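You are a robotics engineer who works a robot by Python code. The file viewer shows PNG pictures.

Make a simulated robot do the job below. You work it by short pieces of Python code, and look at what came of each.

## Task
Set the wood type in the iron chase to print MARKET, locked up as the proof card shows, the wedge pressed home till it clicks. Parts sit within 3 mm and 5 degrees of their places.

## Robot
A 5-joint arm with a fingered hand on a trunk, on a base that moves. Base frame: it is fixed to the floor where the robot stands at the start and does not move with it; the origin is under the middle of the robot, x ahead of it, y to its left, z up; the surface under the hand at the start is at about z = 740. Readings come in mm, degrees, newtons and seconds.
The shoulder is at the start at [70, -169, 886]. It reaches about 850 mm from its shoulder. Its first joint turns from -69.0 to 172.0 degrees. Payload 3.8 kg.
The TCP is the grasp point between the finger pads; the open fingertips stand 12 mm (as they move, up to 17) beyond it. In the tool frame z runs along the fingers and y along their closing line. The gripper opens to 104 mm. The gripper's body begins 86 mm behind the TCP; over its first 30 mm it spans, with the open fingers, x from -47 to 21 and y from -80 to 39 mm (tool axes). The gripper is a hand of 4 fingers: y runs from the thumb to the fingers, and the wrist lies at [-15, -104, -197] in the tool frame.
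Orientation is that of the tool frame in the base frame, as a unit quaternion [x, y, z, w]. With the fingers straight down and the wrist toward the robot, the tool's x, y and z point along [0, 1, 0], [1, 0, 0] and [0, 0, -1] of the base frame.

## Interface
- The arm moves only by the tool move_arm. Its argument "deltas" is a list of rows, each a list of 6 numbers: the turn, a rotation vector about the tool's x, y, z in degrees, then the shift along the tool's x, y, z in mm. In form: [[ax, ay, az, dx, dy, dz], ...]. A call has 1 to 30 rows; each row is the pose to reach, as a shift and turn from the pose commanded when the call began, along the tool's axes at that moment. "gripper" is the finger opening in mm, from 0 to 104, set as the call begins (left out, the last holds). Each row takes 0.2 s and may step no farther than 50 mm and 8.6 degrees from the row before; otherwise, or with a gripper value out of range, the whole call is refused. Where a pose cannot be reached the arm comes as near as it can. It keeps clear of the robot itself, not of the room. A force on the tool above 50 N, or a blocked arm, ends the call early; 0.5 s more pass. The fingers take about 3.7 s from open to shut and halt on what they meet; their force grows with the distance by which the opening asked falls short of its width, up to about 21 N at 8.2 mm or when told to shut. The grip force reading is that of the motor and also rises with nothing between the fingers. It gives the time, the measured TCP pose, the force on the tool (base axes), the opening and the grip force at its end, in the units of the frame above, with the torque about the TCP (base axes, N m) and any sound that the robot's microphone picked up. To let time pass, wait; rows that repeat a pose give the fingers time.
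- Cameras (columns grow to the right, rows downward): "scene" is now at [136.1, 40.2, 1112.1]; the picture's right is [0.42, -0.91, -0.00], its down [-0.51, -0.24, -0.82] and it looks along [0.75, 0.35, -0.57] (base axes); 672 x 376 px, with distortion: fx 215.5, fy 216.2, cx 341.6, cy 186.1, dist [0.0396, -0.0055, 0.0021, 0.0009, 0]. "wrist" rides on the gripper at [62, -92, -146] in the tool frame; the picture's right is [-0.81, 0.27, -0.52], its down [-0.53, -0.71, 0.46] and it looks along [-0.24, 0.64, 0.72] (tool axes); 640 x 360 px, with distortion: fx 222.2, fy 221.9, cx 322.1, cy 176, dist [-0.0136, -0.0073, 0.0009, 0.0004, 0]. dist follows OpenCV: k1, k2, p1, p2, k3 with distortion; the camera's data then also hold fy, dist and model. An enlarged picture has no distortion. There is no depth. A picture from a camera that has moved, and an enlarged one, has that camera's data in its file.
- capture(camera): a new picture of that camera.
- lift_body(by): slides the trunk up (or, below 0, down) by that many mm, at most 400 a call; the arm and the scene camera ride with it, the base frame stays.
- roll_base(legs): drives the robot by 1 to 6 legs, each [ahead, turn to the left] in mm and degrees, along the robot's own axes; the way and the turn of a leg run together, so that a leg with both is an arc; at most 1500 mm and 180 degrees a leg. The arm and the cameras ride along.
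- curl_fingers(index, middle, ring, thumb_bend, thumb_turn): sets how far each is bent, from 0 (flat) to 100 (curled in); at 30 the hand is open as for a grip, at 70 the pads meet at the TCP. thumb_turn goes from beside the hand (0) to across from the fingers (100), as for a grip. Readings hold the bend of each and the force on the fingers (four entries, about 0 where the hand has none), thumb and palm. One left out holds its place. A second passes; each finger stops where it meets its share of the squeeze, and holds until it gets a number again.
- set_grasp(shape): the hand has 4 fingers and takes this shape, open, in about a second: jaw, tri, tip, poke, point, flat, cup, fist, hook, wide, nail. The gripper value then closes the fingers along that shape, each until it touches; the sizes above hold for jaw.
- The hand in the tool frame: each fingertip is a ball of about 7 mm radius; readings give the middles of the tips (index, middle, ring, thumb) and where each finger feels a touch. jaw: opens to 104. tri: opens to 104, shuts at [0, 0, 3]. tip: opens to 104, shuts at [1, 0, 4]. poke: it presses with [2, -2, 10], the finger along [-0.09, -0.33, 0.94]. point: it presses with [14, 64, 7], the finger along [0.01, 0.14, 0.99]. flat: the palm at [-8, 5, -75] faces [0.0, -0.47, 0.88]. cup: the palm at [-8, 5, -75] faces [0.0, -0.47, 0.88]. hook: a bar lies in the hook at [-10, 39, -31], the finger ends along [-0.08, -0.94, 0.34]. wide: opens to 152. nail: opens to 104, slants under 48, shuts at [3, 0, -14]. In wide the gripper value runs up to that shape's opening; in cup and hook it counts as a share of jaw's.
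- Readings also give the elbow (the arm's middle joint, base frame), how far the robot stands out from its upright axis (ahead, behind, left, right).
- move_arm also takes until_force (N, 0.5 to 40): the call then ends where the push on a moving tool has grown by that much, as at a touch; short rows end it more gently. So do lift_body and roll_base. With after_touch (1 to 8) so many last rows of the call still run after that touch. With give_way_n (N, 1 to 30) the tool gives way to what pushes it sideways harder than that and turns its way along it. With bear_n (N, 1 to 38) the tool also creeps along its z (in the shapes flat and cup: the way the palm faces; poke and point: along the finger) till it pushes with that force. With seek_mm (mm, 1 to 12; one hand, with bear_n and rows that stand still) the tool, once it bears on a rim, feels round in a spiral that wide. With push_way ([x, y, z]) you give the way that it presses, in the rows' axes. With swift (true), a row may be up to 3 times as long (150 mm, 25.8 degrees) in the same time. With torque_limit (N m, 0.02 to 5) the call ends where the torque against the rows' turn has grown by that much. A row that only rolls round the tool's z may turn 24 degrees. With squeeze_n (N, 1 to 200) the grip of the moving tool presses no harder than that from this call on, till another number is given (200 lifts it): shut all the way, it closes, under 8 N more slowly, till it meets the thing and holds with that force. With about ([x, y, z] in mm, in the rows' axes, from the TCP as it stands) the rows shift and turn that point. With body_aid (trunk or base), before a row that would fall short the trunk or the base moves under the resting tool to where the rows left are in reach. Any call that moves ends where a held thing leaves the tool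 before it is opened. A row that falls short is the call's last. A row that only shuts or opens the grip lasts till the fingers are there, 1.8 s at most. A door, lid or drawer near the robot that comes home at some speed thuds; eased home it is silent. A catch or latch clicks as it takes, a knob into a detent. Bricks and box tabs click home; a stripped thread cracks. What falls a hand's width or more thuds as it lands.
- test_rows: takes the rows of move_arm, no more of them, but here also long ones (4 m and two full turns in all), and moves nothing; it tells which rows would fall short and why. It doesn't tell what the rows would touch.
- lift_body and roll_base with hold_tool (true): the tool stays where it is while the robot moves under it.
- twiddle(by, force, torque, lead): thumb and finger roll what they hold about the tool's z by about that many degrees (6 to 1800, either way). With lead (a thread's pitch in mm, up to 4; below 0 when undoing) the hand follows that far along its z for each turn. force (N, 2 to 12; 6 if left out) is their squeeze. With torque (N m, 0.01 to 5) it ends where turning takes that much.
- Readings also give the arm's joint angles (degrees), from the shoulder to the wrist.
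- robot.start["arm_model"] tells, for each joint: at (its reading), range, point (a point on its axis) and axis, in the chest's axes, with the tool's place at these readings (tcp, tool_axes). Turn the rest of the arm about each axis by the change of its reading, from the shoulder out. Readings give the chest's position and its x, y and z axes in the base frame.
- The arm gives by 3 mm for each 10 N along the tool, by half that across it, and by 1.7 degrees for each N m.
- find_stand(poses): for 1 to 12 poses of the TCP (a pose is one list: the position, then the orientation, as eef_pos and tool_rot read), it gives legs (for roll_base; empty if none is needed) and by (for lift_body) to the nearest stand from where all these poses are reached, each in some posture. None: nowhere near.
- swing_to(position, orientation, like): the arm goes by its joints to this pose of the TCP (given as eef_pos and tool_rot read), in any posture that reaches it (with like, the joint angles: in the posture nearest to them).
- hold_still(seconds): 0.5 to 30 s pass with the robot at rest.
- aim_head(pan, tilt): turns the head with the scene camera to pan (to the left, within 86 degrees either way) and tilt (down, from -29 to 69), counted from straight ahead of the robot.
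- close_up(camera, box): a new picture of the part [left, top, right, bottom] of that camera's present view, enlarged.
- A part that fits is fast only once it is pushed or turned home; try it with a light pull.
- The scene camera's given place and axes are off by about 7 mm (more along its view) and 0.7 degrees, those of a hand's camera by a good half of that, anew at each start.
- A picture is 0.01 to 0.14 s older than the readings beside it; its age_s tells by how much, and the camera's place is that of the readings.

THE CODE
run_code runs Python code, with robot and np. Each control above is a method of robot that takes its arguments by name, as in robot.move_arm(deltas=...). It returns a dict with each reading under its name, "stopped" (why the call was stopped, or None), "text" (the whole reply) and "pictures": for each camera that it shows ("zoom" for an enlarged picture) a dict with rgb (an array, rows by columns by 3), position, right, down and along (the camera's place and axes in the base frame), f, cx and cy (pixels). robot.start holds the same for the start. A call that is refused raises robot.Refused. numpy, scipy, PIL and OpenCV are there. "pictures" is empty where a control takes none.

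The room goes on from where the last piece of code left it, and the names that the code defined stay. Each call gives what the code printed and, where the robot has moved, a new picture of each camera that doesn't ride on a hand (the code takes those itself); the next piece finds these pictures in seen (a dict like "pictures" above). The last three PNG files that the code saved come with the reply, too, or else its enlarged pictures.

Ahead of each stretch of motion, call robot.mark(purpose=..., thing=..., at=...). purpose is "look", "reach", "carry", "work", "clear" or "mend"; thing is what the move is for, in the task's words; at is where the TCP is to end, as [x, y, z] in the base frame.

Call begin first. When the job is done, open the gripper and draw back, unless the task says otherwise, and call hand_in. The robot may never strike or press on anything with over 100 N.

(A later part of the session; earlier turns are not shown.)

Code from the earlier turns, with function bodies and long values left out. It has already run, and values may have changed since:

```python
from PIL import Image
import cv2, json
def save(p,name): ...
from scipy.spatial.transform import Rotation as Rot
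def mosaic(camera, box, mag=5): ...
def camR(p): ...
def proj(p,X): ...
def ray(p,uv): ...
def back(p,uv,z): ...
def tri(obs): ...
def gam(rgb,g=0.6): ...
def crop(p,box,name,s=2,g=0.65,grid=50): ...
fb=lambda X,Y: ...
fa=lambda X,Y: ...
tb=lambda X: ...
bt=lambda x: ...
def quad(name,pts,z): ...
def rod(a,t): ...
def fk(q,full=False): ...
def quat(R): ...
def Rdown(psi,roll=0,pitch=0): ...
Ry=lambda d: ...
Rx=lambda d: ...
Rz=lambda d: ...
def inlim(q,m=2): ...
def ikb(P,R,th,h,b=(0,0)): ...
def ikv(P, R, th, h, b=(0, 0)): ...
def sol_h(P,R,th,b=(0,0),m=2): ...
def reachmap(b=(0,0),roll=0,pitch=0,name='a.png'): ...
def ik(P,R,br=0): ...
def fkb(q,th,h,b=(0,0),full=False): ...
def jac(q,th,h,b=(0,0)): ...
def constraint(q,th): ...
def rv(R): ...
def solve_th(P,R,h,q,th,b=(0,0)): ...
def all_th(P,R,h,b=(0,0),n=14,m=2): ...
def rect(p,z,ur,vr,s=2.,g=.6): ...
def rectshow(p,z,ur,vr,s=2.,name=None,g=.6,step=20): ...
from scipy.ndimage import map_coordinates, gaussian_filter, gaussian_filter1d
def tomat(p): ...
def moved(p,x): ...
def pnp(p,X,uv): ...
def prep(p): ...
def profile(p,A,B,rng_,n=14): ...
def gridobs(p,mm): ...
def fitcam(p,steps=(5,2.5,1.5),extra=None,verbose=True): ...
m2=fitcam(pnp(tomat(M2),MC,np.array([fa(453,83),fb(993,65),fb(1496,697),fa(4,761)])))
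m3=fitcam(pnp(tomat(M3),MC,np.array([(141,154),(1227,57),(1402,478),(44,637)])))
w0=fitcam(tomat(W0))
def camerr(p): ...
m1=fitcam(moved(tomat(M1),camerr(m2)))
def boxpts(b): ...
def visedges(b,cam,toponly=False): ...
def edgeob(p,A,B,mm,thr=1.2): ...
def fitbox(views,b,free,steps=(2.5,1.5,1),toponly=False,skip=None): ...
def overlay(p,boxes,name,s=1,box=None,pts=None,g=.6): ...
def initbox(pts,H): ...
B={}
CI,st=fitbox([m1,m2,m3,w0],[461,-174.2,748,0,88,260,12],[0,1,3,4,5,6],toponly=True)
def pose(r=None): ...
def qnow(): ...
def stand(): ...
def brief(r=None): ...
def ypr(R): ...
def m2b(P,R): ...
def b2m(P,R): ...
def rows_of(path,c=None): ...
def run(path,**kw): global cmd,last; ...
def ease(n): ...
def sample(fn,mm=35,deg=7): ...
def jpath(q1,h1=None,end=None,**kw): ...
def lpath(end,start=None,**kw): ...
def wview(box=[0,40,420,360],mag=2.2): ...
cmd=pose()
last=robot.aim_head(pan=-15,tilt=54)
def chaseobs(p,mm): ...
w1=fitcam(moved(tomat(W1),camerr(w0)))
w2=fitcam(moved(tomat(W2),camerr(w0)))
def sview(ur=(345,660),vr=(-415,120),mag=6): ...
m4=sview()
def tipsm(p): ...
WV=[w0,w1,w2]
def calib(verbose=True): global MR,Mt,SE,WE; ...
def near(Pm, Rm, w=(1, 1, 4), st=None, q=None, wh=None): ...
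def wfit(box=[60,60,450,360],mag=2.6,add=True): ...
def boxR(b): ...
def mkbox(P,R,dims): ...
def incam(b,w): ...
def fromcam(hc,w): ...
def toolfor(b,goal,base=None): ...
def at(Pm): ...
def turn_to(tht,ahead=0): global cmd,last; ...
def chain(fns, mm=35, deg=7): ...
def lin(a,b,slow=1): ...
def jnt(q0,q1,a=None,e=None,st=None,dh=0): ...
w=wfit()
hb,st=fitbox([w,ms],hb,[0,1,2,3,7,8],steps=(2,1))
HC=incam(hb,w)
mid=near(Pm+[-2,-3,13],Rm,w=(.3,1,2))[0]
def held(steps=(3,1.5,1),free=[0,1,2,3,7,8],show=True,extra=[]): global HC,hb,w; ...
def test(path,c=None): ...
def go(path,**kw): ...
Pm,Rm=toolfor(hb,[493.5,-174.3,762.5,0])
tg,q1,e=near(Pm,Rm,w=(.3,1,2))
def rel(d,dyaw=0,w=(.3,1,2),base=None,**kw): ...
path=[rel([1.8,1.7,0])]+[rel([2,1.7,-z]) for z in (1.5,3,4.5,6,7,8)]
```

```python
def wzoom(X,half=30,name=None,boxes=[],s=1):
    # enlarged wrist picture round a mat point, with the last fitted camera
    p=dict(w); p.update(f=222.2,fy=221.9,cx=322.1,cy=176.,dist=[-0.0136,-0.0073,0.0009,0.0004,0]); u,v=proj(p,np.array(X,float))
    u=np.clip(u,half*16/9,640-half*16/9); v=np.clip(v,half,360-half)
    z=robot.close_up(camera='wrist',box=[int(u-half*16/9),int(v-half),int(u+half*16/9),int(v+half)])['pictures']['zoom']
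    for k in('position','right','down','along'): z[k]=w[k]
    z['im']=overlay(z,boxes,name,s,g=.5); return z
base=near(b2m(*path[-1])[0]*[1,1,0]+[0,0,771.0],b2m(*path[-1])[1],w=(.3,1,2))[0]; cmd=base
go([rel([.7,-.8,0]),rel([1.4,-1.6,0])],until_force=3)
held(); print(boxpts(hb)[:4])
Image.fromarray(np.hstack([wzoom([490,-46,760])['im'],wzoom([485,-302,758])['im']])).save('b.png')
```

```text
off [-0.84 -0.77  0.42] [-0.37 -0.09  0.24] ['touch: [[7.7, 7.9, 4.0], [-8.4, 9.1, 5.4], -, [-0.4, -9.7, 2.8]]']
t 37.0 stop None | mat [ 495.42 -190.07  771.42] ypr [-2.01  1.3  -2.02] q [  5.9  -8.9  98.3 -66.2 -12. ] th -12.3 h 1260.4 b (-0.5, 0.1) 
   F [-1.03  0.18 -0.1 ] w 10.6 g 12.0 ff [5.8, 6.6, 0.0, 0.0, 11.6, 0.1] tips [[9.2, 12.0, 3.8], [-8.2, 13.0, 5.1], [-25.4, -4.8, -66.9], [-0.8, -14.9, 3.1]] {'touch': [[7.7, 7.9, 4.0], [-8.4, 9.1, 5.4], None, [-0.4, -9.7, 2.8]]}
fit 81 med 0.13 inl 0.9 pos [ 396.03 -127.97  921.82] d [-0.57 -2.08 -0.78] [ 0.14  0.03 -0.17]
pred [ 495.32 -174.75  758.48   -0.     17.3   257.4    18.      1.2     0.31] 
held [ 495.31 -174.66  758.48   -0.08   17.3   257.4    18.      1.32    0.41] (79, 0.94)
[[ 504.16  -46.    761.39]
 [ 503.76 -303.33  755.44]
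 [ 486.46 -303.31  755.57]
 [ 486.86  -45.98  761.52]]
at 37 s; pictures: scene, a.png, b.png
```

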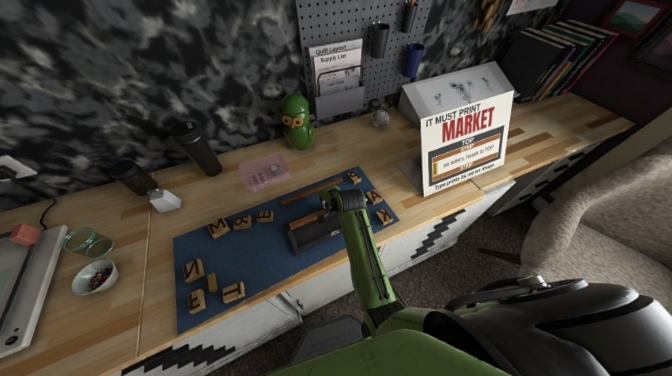

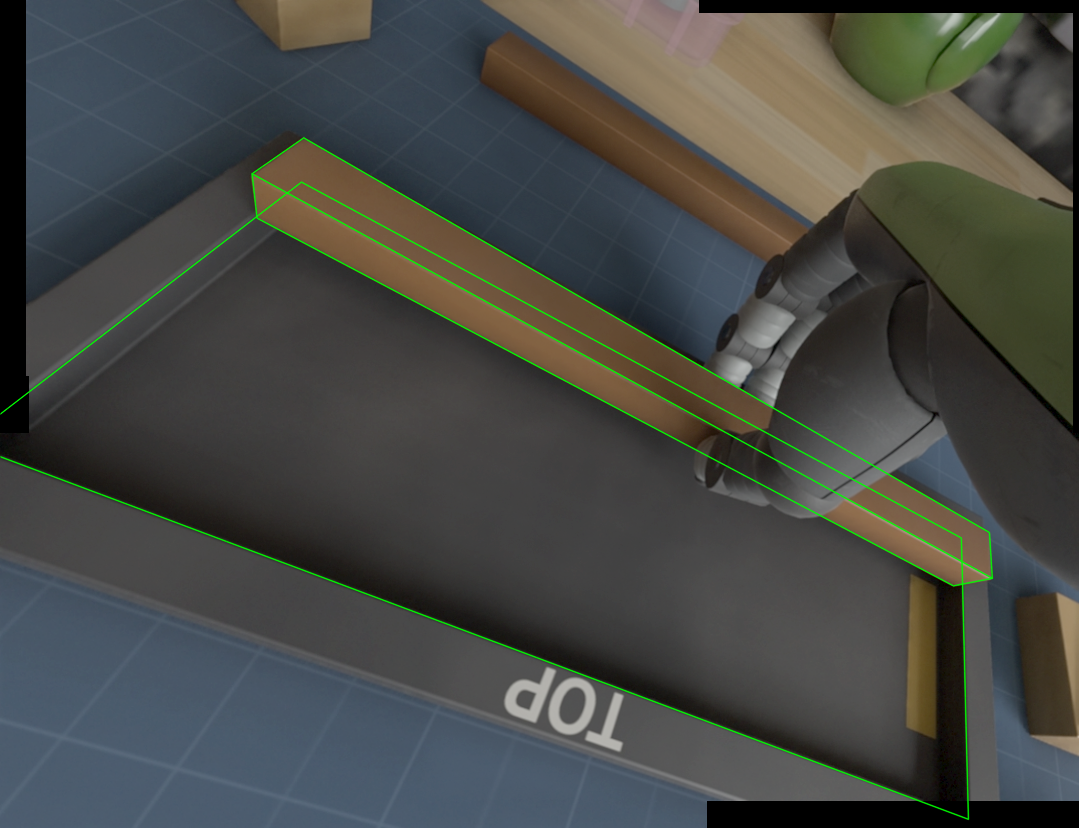

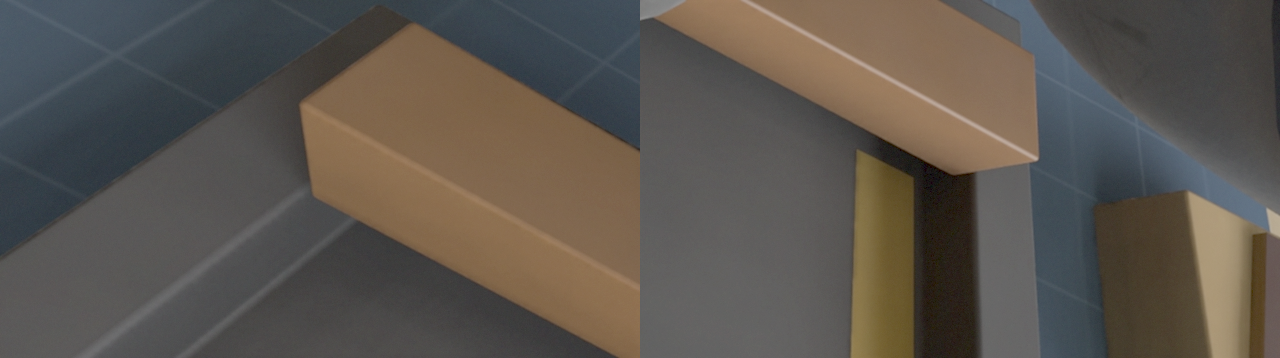

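```python
go([rel([-.4,0,-.3])],gripper=24)
w=wfit(); B['s1'],st=fitbox([w],[495.3,-174.5,748,0,17.3,257.4,18,0,0],[0,1,2,3,7,8],steps=(3,2,1)); print(B['s1'],st); print(boxpts(B['s1'])[:4])
overlay(w,[B['s1'],CI],'a.png',1);
```

```text
off [-0.49 -2.2   0.42] [-0.27  0.11  0.24] ['touch: [[4.3, 21.4, 11.4], -, -, -]']
t 38.5 stop None | mat [ 495.38 -191.5   771.12] ypr [-2.01  1.49 -1.9 ] q [  5.9  -8.9  98.2 -66.  -12. ] th -12.3 h 1260.4 b (-0.4, -0.0) 
   F [-0.85  0.54 -0.1 ] w 23.5 g 0.1 ff [0.4, 0.3, 0.0, 0.0, 0.0, 0.0] tips [[9.5, 18.7, 4.2], [-9.3, 20.9, 4.0], [-25.2, -6.2, -56.1], [0.3, -19.8, 2.3]] {'touch': [[4.3, 21.4, 11.4], None, None, None]}
fit 80 med 0.13 inl 0.91 pos [ 395.86 -128.04  920.99] d [-1.36 -2.29 -0.01] [ 0.14  0.16 -0.3 ]
[ 494.64 -174.65  747.8    -0.32   17.3   257.4    18.     -0.01    1.45] (80, 0.91)
[[ 503.99  -46.    747.56]
 [ 502.57 -303.39  747.59]
 [ 485.28 -303.3   748.03]
 [ 486.7   -45.9   748.  ]]
at 38 s; pictures: scene, a.png
```

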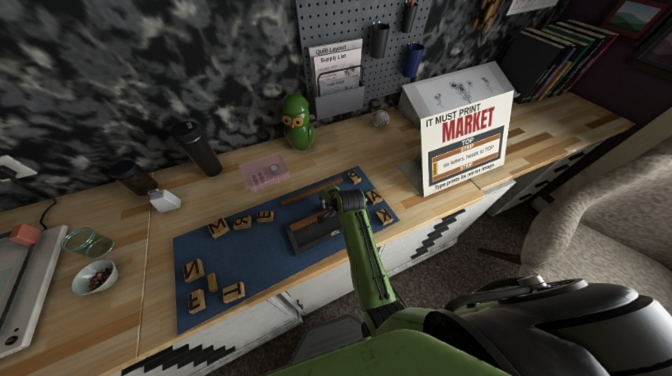

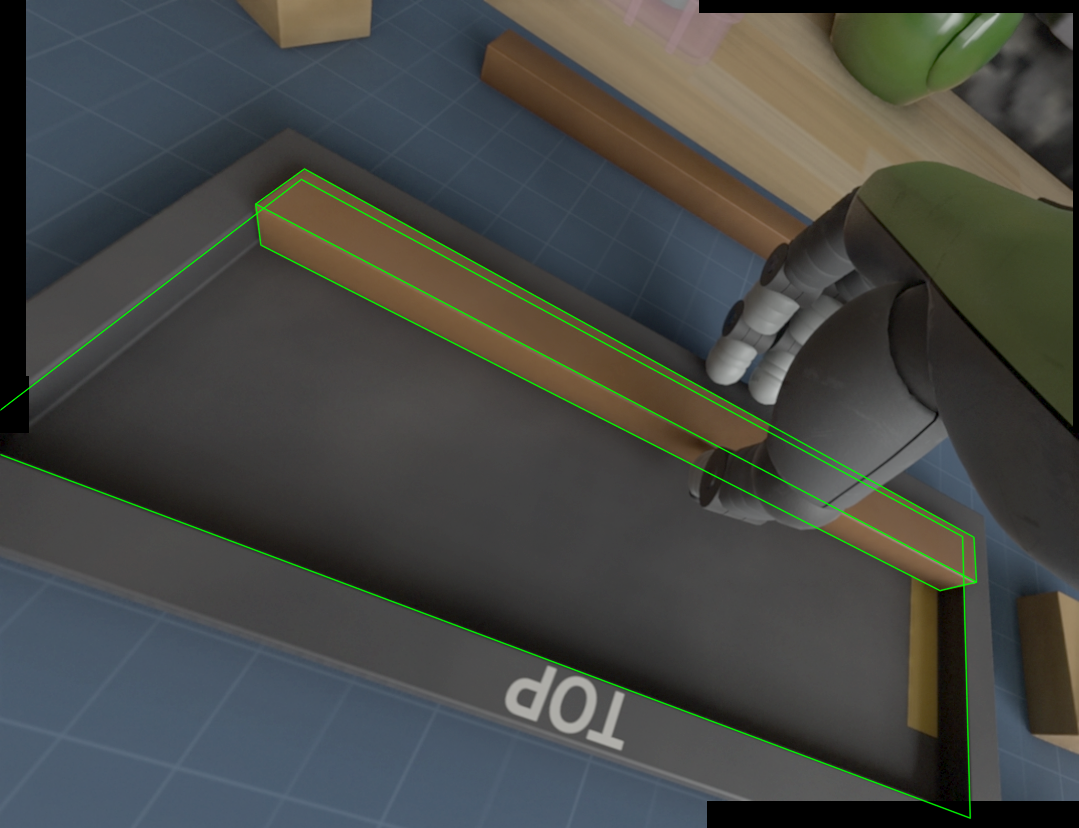

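```python
robot.mark(purpose='work',thing='first strip',at=at([509,-192,765]))
path=[rel(d) for d in ([2.5,-1,.7],[5,-2,.7],[8,-3,0],[9.5,-3,-4],[11,-3,-6],[12.3,-3,-6],[13.3,-3,-6],[14.3,-3,-6],[15.3,-3,-6])]
go(path,gripper=38,until_force=2.5)
w=wfit(); B['s1'],st=fitbox([w],[496,-174.5,748,0,17.3,257.4,18,0,0],[0,1,2,3,7,8],steps=(3,2,1)); print(B['s1'],st); print(boxpts(B['s1'])[:4])
ms=sview(vr=(-415,60)); B['s2'],st=fitbox([ms],B['s2'],[0,1,3]); print(B['s2'],st)
overlay(w,[B['s1'],B['s2'],CI],'a.png',1); calib()
```

```text
off [-2.19 -1.08  1.22] [0.07 0.1  0.23] ['touch: [-, -, -, [0.0, -23.2, 3.3]]']
t 40.8 stop None | mat [ 508.97 -193.37  765.92] ypr [-2.02  1.38 -1.29] q [  8.7  -8.5  93.8 -65.1 -11.6] th -12.3 h 1260.4 b (-0.6, -0.1) 
   F [-2.91 -0.   -0.5 ] w 39.9 g 0.0 ff [0.0, 0.0, 0.1, 0.0, 2.2, 0.0] tips [[9.1, 26.6, 3.3], [-7.7, 27.0, 4.4], [-25.0, -7.7, -54.9], [0.0, -28.5, 3.1]] {'touch': [None, None, None, [0.0, -23.2, 3.3]]}
fit 72 med 0.07 inl 0.94 pos [ 411.86 -131.17  916.42] d [-0.53 -1.77  0.52] [ 0.16  0.   -0.32]
[ 495.38 -174.86  748.57    0.16   17.3   257.4    18.      0.16    5.87] (80, 0.94)
[[ 503.63  -46.14  748.04]
 [ 504.33 -303.54  747.32]
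 [ 487.12 -303.59  749.09]
 [ 486.43  -46.19  749.81]]
fit 276 med 0.15 inl 0.94 pos [ 125.26  -42.66 1443.14] d [  7.41   3.8  -13.76] [-0.89 -0.37 -0.32]
[ 610.74 -176.69  744.      0.09   17.23  257.55   17.99] (78, 0.83)
calib [-2.7   0.29  4.42  0.04] WE [ 3.2   1.   -5.06 -0.22 -0.16  0.17] SE [-5.15  3.66  8.88  0.71  0.66 -0.13] rms 0.83
at 41 s; pictures: scene, a.png
```

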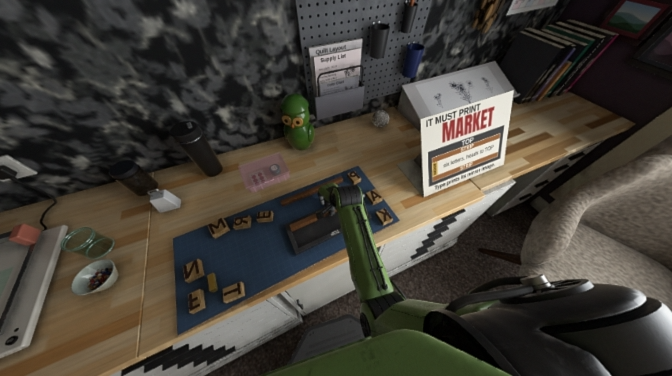

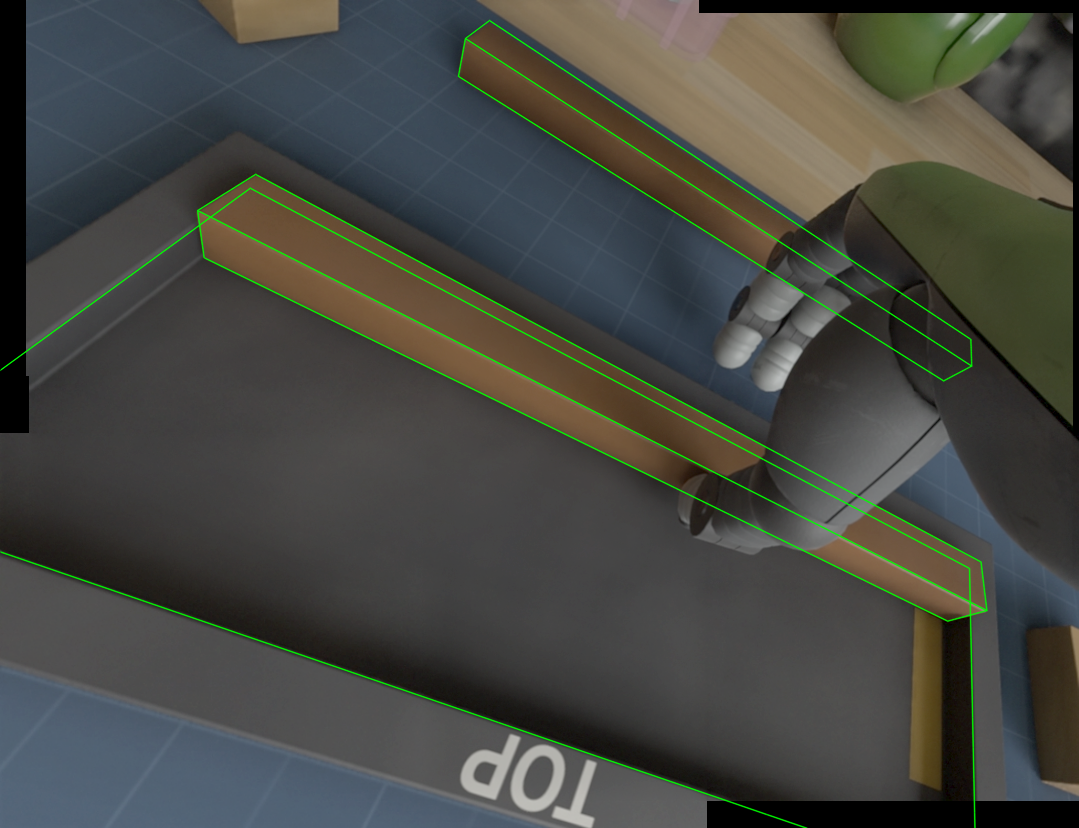

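```python
robot.mark(purpose='reach',thing='second strip',at=at([611,-177,761]))
a=rel([-6,0,.5]); b_=rel([-6,0,20]); c,qc,e=near([605,-177,790],Rdown(-1.3),w=(1,.3,3)); d,qd,e=near([611.5,-176.5,778],Rdown(-1.3),w=(1,.3,3)); print(qd,e)
go(chain([lin(cmd,a,3),lin(a,b_,1.5),lin(b_,c),lin(c,d,1.5)],mm=28),gripper=34)
w=wfit(); B['s2'],st=fitbox([w],B['s2'],[0,1,3]); print(B['s2'],st)
B['s1'],st=fitbox([w],[495.5,-174.5,748,0,17.3,257.4,18],[0,1,3]); print(B['s1'],st)
overlay(w,[B['s1'],B['s2'],CI],'a.png',1);
```

```text
[ 27.65  -9.73  68.02 -59.68  -8.13] [-0.05  3.74 -0.03  0.  ]
off [-0.66 -0.84 -1.12] [ 0.01 -0.18 -0.15] []
t 42.8 stop None | mat [ 610.84 -177.34  776.88] ypr [-1.12  3.56 -0.06] q [ 27.2  -9.6  68.8 -60.   -8.3] th -12.3 h 1260.4 b (-0.2, -0.0) 
   F [0.09 0.4  0.7 ] w 33.7 g 0.0 ff [0.0, 0.0, 0.0, 0.0, 0.0, 0.0] tips [[9.5, 23.4, 4.5], [-7.2, 25.0, 4.5], [-25.4, -7.2, -55.7], [-0.5, -24.7, 3.1]] {}
fit 83 med 0.1 inl 0.99 pos [ 512.5  -124.14  931.39] d [-5.2  -2.23 -0.21] [ 0.1  -0.55 -0.28]
[ 610.46 -176.82  744.      0.01   17.23  257.55   17.99] (76, 0.89)
[ 496.57 -174.5   748.     -0.09   17.3   257.4    18.  ] (12, 1.0)
at 43 s; pictures: scene, a.png
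```

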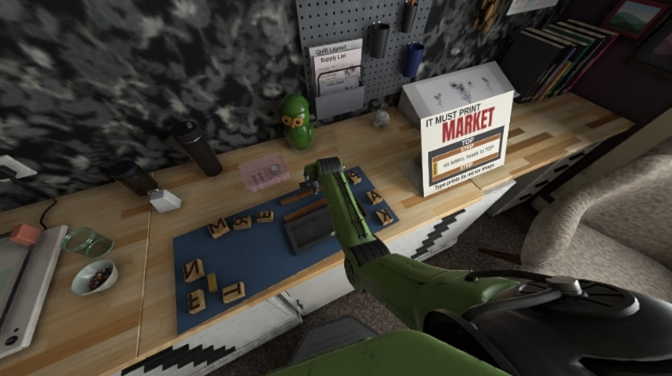

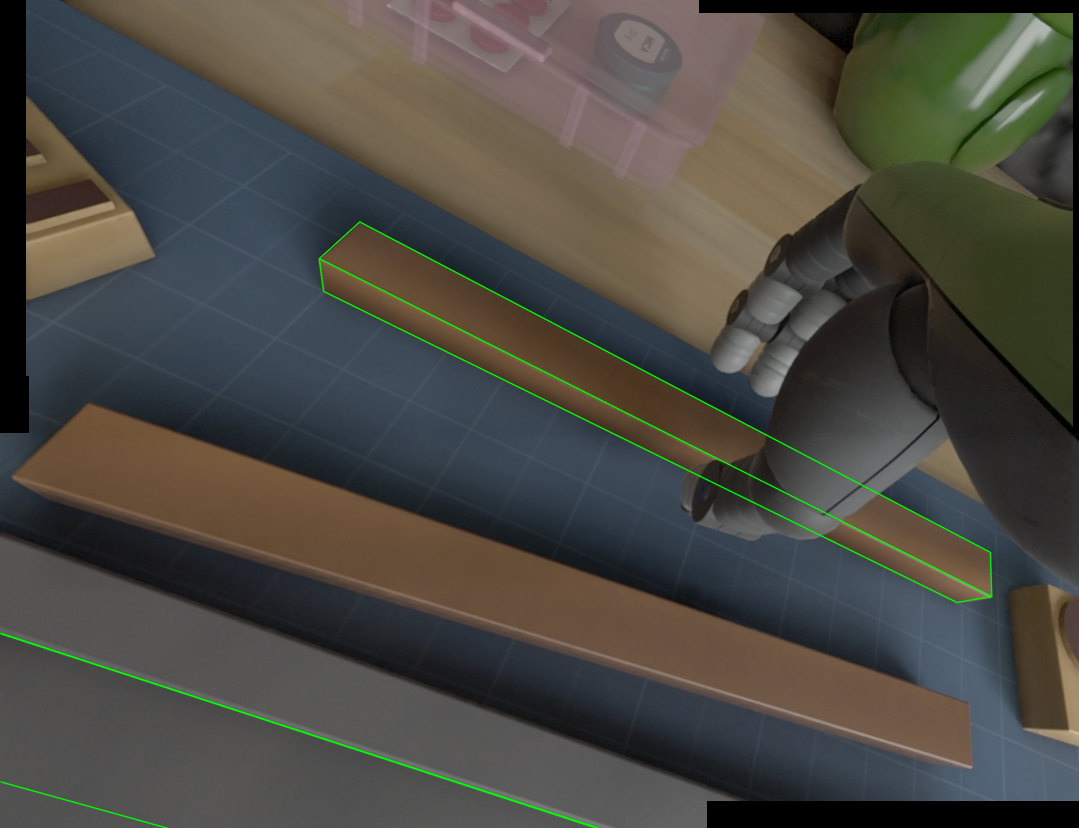

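```python
print(last['text'])
pp=chain([lin(path[-1],a,3),lin(a,b_,1.5),lin(b_,c),lin(c,d,1.5)],mm=28); print(np.array([b2m(*x)[0] for x in [path[-1]]+pp]))
Q=back(w,np.array([[13,478],[90,403],[972,768],[970,703]]),762); print(Q)
ms=sview(vr=(-415,320))
e=Q[:2].mean(0)-Q[2:].mean(0)
B['s1'],st=fitbox([w,ms],[Q[:,0].mean(),Q[:,1].mean(),744,np.degrees(np.arctan2(e[1],e[0]))-90,17.3,257.4,18],[0,1,3,4,5,6]); print(B['s1'],st)
print(fitbox([w,ms],B['s2'],[0,1,3,4,5,6]))
overlay(ms,list(B.values())+[CI],'a.png',1.1);
```

```text
time: 42.8
eef_pos: [623.2, 113.0, 781.3]
tool_rot: [0.534, 0.845, 0.017, -0.026]
ft_force: [-0.1, 0.4, 0.7]
moment: [0.0, 0.0, -0.02]
width: 33.7
grip_force: 0.0
shape: tri
bend: [57.0, 57.0, 95.0, 57.0, 100.0]
finger forces: [0.0, 0.0, 0.0, 0.0, 0.0, 0.0]
fingertips: [[9.5, 23.4, 4.5], [-7.2, 25.0, 4.5], [-25.4, -7.2, -55.7], [-0.5, -24.7, 3.1]]
joint angles: [27.2, -9.6, 0.0, 68.8, 0.0, -60.0, -8.3]
elbow: [270.6, -49.1, 977.6]
joints allow a turn about the tool's z of: [0.0, 0.0]
trunk travel left (down, up): [-713.0, 227.0]
robot x, y, heading: [1.5, -2.1, 14.4]
stands out: [695.0, 272.0, 309.0, 309.0]
chest position: [-0.2, -0.0, 1260.4]
chest axes: [[0.9695, 0.245, -0.0002], [-0.245, 0.9695, 0.0002], [0.0002, -0.0001, 1.0]]
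head pan, tilt: [-14.9, 54.0]
[[ 511.21 -191.02  765.56]
 [ 506.5  -191.02  765.96]
 [ 505.21 -191.02  776.86]
 [ 516.09 -189.49  786.05]
 [ 541.83 -185.88  787.19]
 [ 567.58 -182.26  788.34]
 [ 591.37 -178.91  789.39]
 [ 607.01 -176.85  786.3 ]
 [ 611.5  -176.5   778.  ]]
[[ 527.71  -39.76  762.  ]
 [ 545.37  -38.19  762.  ]
 [ 545.33 -294.97  762.  ]
 [ 562.98 -294.35  762.  ]]
fit 451 med 0.16 inl 0.93 pos [ 125.9   -42.66 1443.05] d [  7.52   3.85 -13.75] [-0.89 -0.37 -0.33]
[ 545.5  -167.55  744.      3.9    17.98  259.78   17.24] (117, 0.72)
(array([ 610.28, -177.07,  744.  ,   -0.01,   16.95,  258.26,   18.52]), (142, 0.86))
at 43 s; pictures: a.png
```

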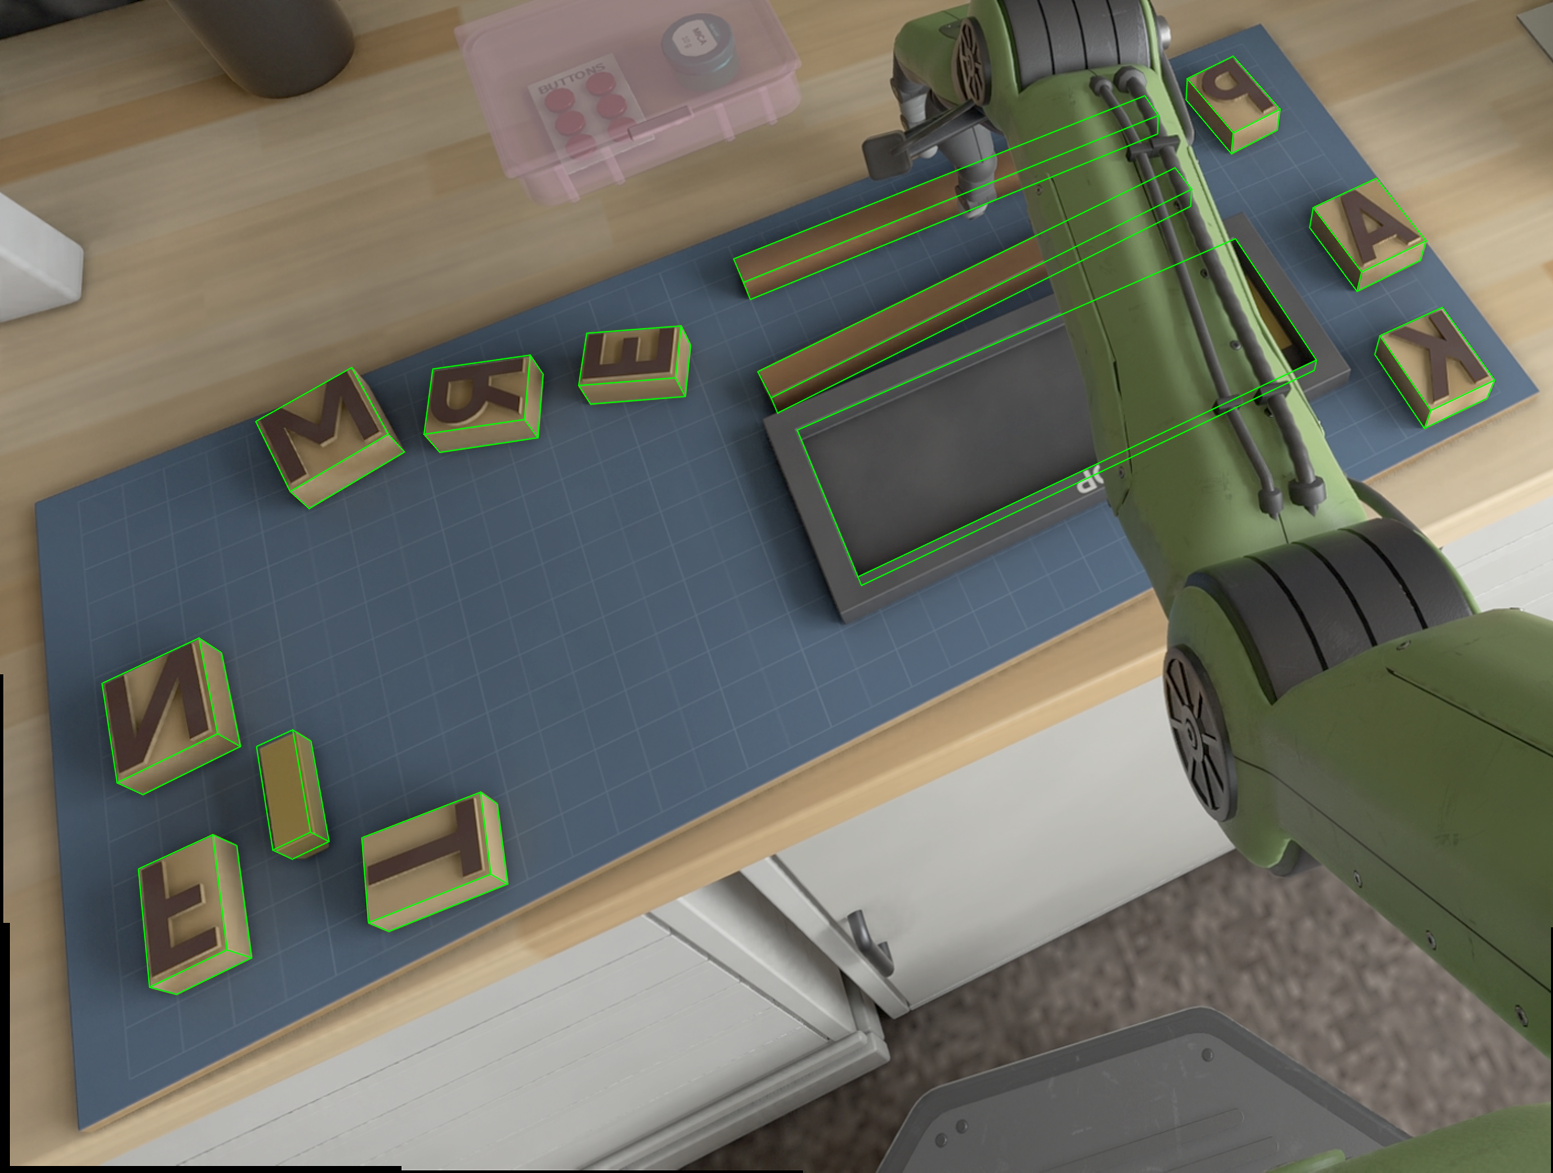

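```python
def face(p,b,which,s=4):
    R=boxR(b); vs=np.arange(b[5]/2,-b[5]/2,-1/s)[:1024]
    a=np.linspace(.5,-.5,72)
    if which=='top': X=np.stack(np.broadcast_arrays(a[:,None]*b[4],vs[None],b[6]),-1)
    else: X=np.stack(np.broadcast_arrays(-b[4]/2,vs[None],(a[:,None]+.5)*b[6]),-1)
    uv=proj(p,X@R.T+b[:3]).astype(np.float32); g=cv2.remap(p['rgb'].astype(np.float32),uv[...,0],uv[...,1],cv2.INTER_CUBIC).sum(-1)
    g=np.log(np.maximum(g,1)); g=gaussian_filter(g,(1,4)); from scipy.ndimage import median_filter
    g=g-median_filter(g,(1,301),mode='reflect'); return np.clip(128+g*1800,0,255).astype(np.uint8)
Wz=mosaic('wrist',[0,130,470,360],4)
for k in('position','right','down','along'): Wz[k]=w[k]
s10=np.array([563.1,-171.09,744,0,17.2,257.4,18.1]); s1n=B['s1'].copy(); s1n[5]=257.4; s1n,_=fitbox([Wz],s1n,[0,1,3]); print(s1n)
rows_=[('m2 top',face(m2,s10,'top')),('w2 top',face(w2,s10,'top')),('w1 top',face(w1,s10,'top')),('m2 near',face(m2,s10,'near')),('m1 near',face(m1,s10,'near')),('w1 near',face(w1,s10,'near')),('NOW top',face(Wz,s1n,'top')),('NOW top sc',face(ms,s1n,'top')),('NOW near',face(Wz,s1n,'near')),('s2 top',face(m2,B['s2'],'top')),('s2 near',face(m2,B['s2'],'near'))]
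im=np.vstack([cv2.putText(np.pad(x,((3,3),(110,0))),n,(2,40),0,.5,255) for n,x in rows_]); Image.fromarray(im).save('a.png')
Image.fromarray(gam(Wz['rgb'])).save('b.png')
```

```text
[ 545.38 -166.62  744.      3.92   17.98  257.4    17.24]
at 43 s; pictures: a.png
```

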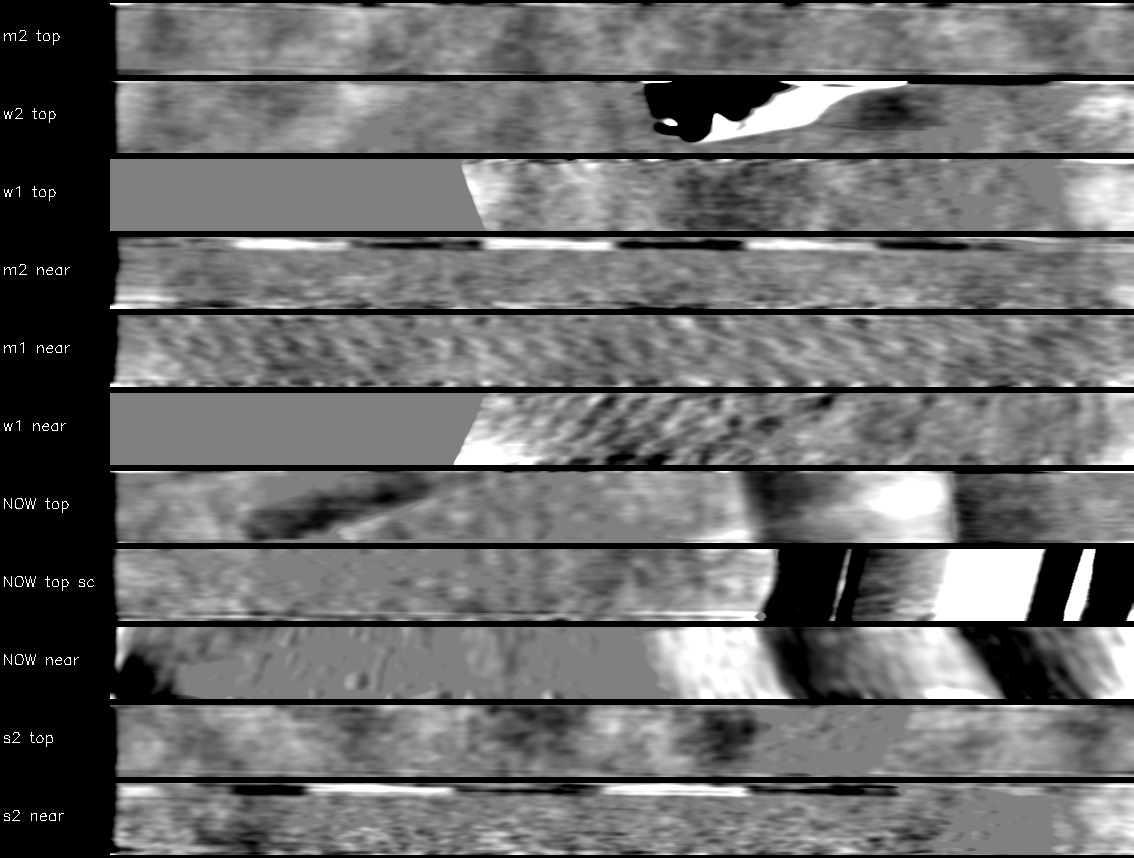

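```python
import os
fs=sorted(os.listdir('.')); print(len(fs),fs[:40])
```

```text
13 ['.link', '.mark', '.new', '.shown', 'M1.png', 'M2.png', 'W0.png', 'a.png', 'b.png', 'c.png', 'now.json', 'pics', 'printed.txt']
at 43 s; pictures: none, as the robot has not moved
```

```python
fs=sorted(os.listdir('pics')); print(len(fs),fs[:12],fs[-12:])
```

```text
446 ['000_scene.json', '000_scene.png', '000_wrist.json', '000_wrist.png', '001_scene.json', '001_scene.png', '002_scene.json', '002_scene.png', '003_zoom.json', '003_zoom.png', '004_zoom.json', '004_zoom.png'] ['258_zoom.json', '258_zoom.png', '259_zoom.json', '259_zoom.png', '260_zoom.json', '260_zoom.png', '261_zoom.json', '261_zoom.png', '262_zoom.json', '262_zoom.png', '263_zoom.json', '263_zoom.png']
at 43 s; pictures: none, as the robot has not moved
```

```python
print(open('pics/258_zoom.json').read()[:500])
SP={2:[563.1,-171.09,744,0,0,0],3:[555.3,-142.49,744,1.13,0,0],4:[554.14,-142.68,744,.67,0,0],5:[489.46,-177.86,777.15,.74,-1.43,1.96],6:[488.38,-184.37,772.76,-.23,-.01,.6],7:[491.86,-175.99,761.52,-.07,-.21,.01],8:[493.87,-173.37,758.17,.05,1.28,.22],9:[495.31,-174.66,758.48,-.08,1.32,.41],10:[494.64,-174.65,747.8,-.32,-.01,1.45],11:[495.38,-174.86,748.57,.16,.16,5.87]}
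def tiles_of(cam):
    out=[]
    for f_ in sorted(os.listdir('pics')):
        if f_.endswith('zoom.json'):
            j=json.load(open('pics/'+f_))
            if np.linalg.norm(np.array(j['position'])-cam['raw']['position'])<.01:
                j['rgb']=np.array(Image.open('pics/'+f_[:-4]+'png').convert('RGB'))
                for k in('position','right','down','along'): j[k]=cam[k]
                out.append(j)
    return out
def face2(p,b,which,s=3):
    R=boxR(b); vs=np.arange(126,-126,-1/s); a=np.linspace(.42,-.42,45)
    if which=='top': X=np.stack(np.broadcast_arrays(a[:,None]*b[4],vs[None],b[6]),-1)
    else: X=np.stack(np.broadcast_arrays(-b[4]/2,vs[None],(a[:,None]+.5)*b[6]),-1)
    uv=proj(p,X@R.T+b[:3]).astype(np.float32); c=cv2.remap(p['rgb'].astype(np.float32),uv[...,0],uv[...,1],cv2.INTER_LINEAR)
    cs=cv2.blur(c,(3,3)); m=((cs[...,0]>1.5*cs[...,2])&(cs[...,0]>15)).astype(np.uint8); m=cv2.erode(m,np.ones((9,15),np.uint8)).astype(float)
    g=np.log(np.maximum(c.sum(-1),1)); 
    for it in range(2): g=g-gaussian_filter(g*m,(14,22))/np.maximum(gaussian_filter(m,(14,22)),1e-3)
    return np.clip(g,-.06,.06)*m,m
def avgface(lst,which):
    A=0;Wt_=0
    for p,b in lst: g,m=face2(p,b,which); A=A+g; Wt_=Wt_+m
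    return gaussian_filter(A,2)/np.maximum(gaussian_filter(Wt_,2),.3)
old=[(t_,np.r_[SP[i][:4],17.3,257.4,18,SP[i][4:]]) for i in SP for t_ in tiles_of(WV[i])]+[(m,s10) for m in(m1,m2,m3,m4,w0,w1)]
new=[(t_,s1n) for t_ in tiles_of(WV[12])]+[(ms,s1n)]; print(len(old),len(new))
OT,ON=avgface(old,'top'),avgface(old,'near')
def showf(rows_): Image.fromarray(cv2.resize(np.vstack([cv2.putText(np.pad(np.clip(128+x*7000,0,255).astype(np.uint8),((3,3),(80,0))),n,(2,30),0,.4,255) for n,x in rows_]),None,fx=1.8,fy=1.8)).save('a.png')
showf([('old top a',avgface(old[:len(old)//2],'top')),('old top b',avgface(old[len(old)//2:],'top')),('old near a',avgface(old[:len(old)//2],'near')),('old near b',avgface(old[len(old)//2:],'near')),('new top',avgface(new,'top')),('new near',avgface(new,'near'))])
```

```text
{"position": [517.7, 121.9, 931.6], "right": [0.6078, -0.6429, 0.4662], "down": [-0.4293, -0.7598, -0.4883], "along": [0.6681, 0.0966, -0.7378], "f": 869.9, "cx": 463.6, "cy": -184.6, "age_s": 0.025}
70 23
at 43 s; pictures: a.png
```

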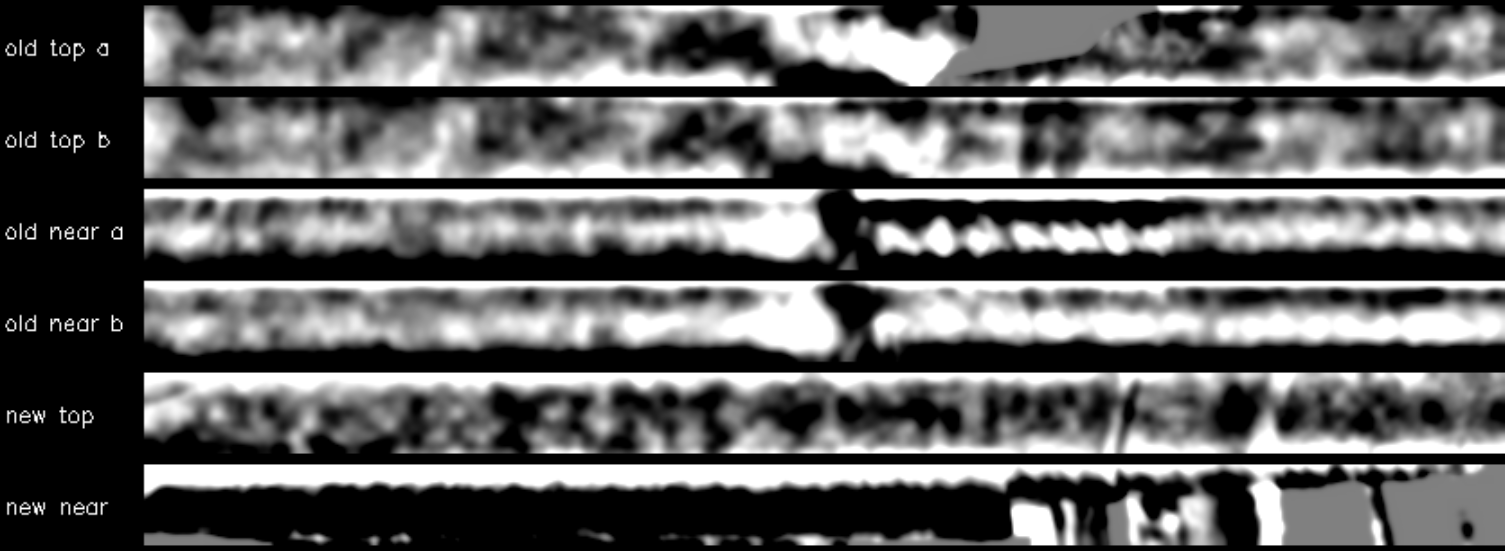

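```python
def face2(p,b,which,s=3):
    R=boxR(b); vs=np.arange(126,-126,-1/s); a=np.linspace(.42,-.42,45)
    if which=='top': X=np.stack(np.broadcast_arrays(a[:,None]*b[4],vs[None],b[6]),-1)
    else: X=np.stack(np.broadcast_arrays(-b[4]/2,vs[None],(a[:,None]+.5)*b[6]),-1)
    uv=proj(p,X@R.T+b[:3]).astype(np.float32); c=cv2.remap(p['rgb'].astype(np.float32),uv[...,0],uv[...,1],cv2.INTER_LINEAR)
    cs=cv2.blur(c,(3,3)); m=((cs[...,0]>1.5*cs[...,2])&(cs[...,0]>15)).astype(np.uint8); m=cv2.erode(m,np.ones((9,15),np.uint8)).astype(float)
    g=np.log(np.maximum(c.sum(-1),1)); 
    for it in range(2): g=g-gaussian_filter(g*m,(0,16))/np.maximum(gaussian_filter(m,(0,16)),1e-3)
    return np.clip(g,-.06,.06)*m,m
OT,ON=avgface(old,'top'),avgface(old,'near'); NT=avgface(new,'top')
Oa,Ob=avgface(old[:35],'near'),avgface(old[35:],'near')
def cor(a,b,sl=slice(15,300)): return round(float(np.corrcoef(a[4:-4,sl].ravel(),b[4:-4,sl].ravel())[0,1]),2)
for sl in(slice(15,300),slice(600,740)):
    print('self',cor(Oa,Ob,sl),'newtop~oldnear',cor(NT,ON,sl),'flipped',cor(NT[::-1],ON,sl),'~oldtop',cor(NT,OT,sl),cor(NT[::-1],OT,sl))
showf([('old top',OT),('old near a',Oa),('old near b',Ob),('old near',ON),('new top',NT)])
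```

```text
self 0.72 newtop~oldnear -0.06 flipped 0.02 ~oldtop 0.11 0.11
self 0.54 newtop~oldnear 0.06 flipped 0.03 ~oldtop 0.36 0.38
at 43 s; pictures: a.png
```

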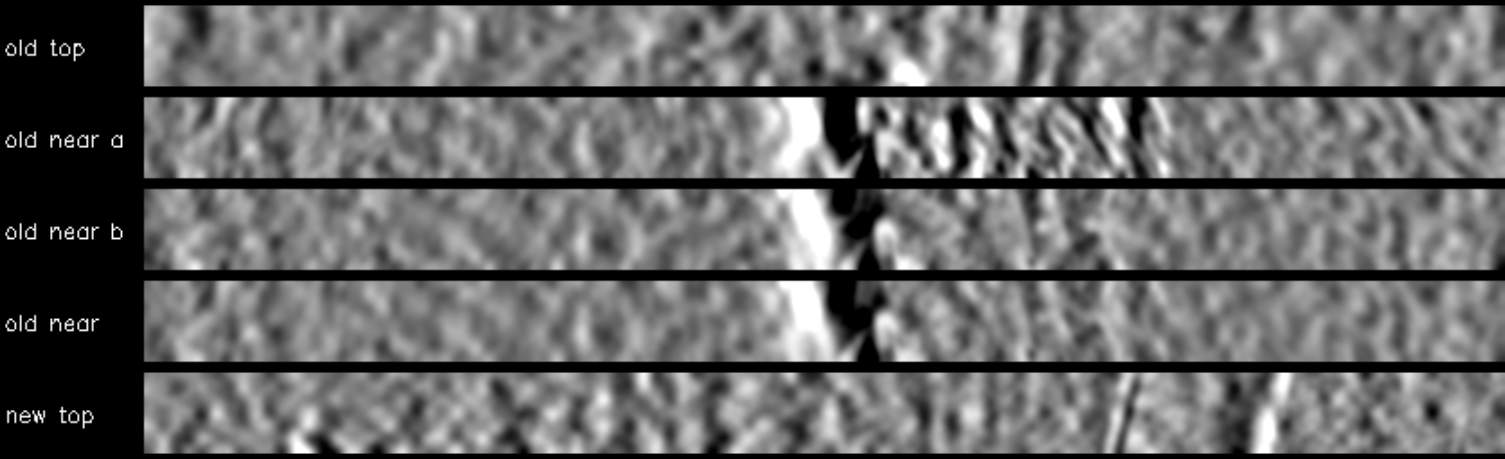

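```python
B['s1']=s1n; calib()
def toolm(w):  # tool pose in mat axes, from the fitted wrist camera
    Ps=[];Rs=[]
    for p in WV[1:]:
        P,R=p['pose']; q=moved(p['raw'],WE); Ps.append(R.T@(q['position']-P)); Rs.append(R.T@camR(q))
    pc=np.mean(Ps,0); Rc=Rot.from_matrix(Rs).mean().as_matrix(); R=camR(w)@Rc.T
    return w['position']-R@pc,R
P,R=toolm(w); print(P,ypr(R))
d,qd,e=near([612,-176.5,761.5],Rdown(-1.3,3.6),w=(1,.3,3)); print(qd,e)
go(lpath(d,mm=8))
go([d],gripper=0,squeeze_n=12)
w=wfit(); hb,st=fitbox([w],[*B['s2'][:4],17.3,257.4,18],[0,1,3]); print(hb,st); HC=incam(hb,w); P,R=toolm(w); print(P,ypr(R))
overlay(w,[hb,B['s1'],CI],'a.png',1)
Pm,Rm=toolfor(hb,[428,-174.5,756,0]); print(Pm,ypr(Rm)); th,h,b=stand()
for s in all_th(*m2b(Pm,Rm),h,b): print(s[:5],s[5]-26.5,constraint(s[:5],s[5]))
```

```text
calib [-2.66  0.5   4.52  0.05] WE [ 3.04  1.   -5.29 -0.2  -0.14  0.18] SE [-5.32  3.61  8.79  0.71  0.65 -0.14] rms 0.95
[ 609.47 -178.32  777.9 ] [-1.36  3.54 -0.49]
[ 27.77  -9.54  64.56 -56.37  -8.17] [ 0.   -0.06  0.    0.  ]
off [-1.2  -0.41  0.58] [-0.21 -0.02 -0.02] []
t 43.8 stop None | mat [ 610.8  -176.91  762.08] ypr [-1.28  3.53 -0.21] q [ 27.5  -9.5  65.2 -56.6  -8.2] th -12.3 h 1260.4 b (-0.2, 0.1) 
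   F [-0.54 -0.18  0.9 ] w 33.7 g 0.1 ff [0.0, 0.0, 0.0, 0.0, 0.0, 0.0] tips [[9.5, 23.4, 4.5], [-7.2, 25.0, 4.5], [-25.4, -7.2, -55.7], [-0.5, -24.7, 3.1]] {}
off [-1.47 -0.5   0.18] [-0.21 -0.02 -0.02] ['mean force: [0.24, 0.05, 0.01]', 'touch: [[8.3, 9.1, 4.4], [-8.7, 8.7, 4.7], -, [-0.7, -8.9, 3.6]]']
t 45.5 stop None | mat [ 610.53 -176.99  761.68] ypr [-1.28  3.53 -0.21] q [ 27.4  -9.5  65.3 -56.5  -8.2] th -12.3 h 1260.4 b (-0.2, -0.0) 
   F [ 1.25 -0.62 -0.2 ] w 13.0 g 12.1 ff [6.0, 5.6, 0.0, 0.0, 11.6, 0.0] tips [[9.4, 13.8, 3.6], [-8.1, 13.9, 4.1], [-25.4, -7.6, -61.0], [0.2, -13.3, 3.2]] {'mean force': [0.24, 0.05, 0.01], 'touch': [[8.3, 9.1, 4.4], [-8.7, 8.7, 4.7], None, [-0.7, -8.9, 3.6]]}
fit 74 med 0.1 inl 1.0 pos [ 513.52 -123.14  914.92] d [-3.59 -2.75 -0.18] [ 0.17 -0.49 -0.28]
[ 611.14 -176.76  744.     -0.39   17.3   257.4    18.  ] (76, 0.83)
[ 610.28 -177.82  761.74] [-1.43  3.43 -0.69]
[ 428.86 -174.24  773.5 ] [-0.91  3.54  0.  ]
[-43.29  51.11 124.04 -53.08  75.69] 28.70470243693285 (array([0.09, 0.04, 0.01]), array([ 1.  , -0.  , -0.05]))
[ -2.42 -16.31 106.93 -70.57 -21.8 ] -18.151582548062805 (array([-0.02, -0.09, -0.03]), array([-0.34,  0.79, -0.51]))
at 46 s; pictures: scene, a.png
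```

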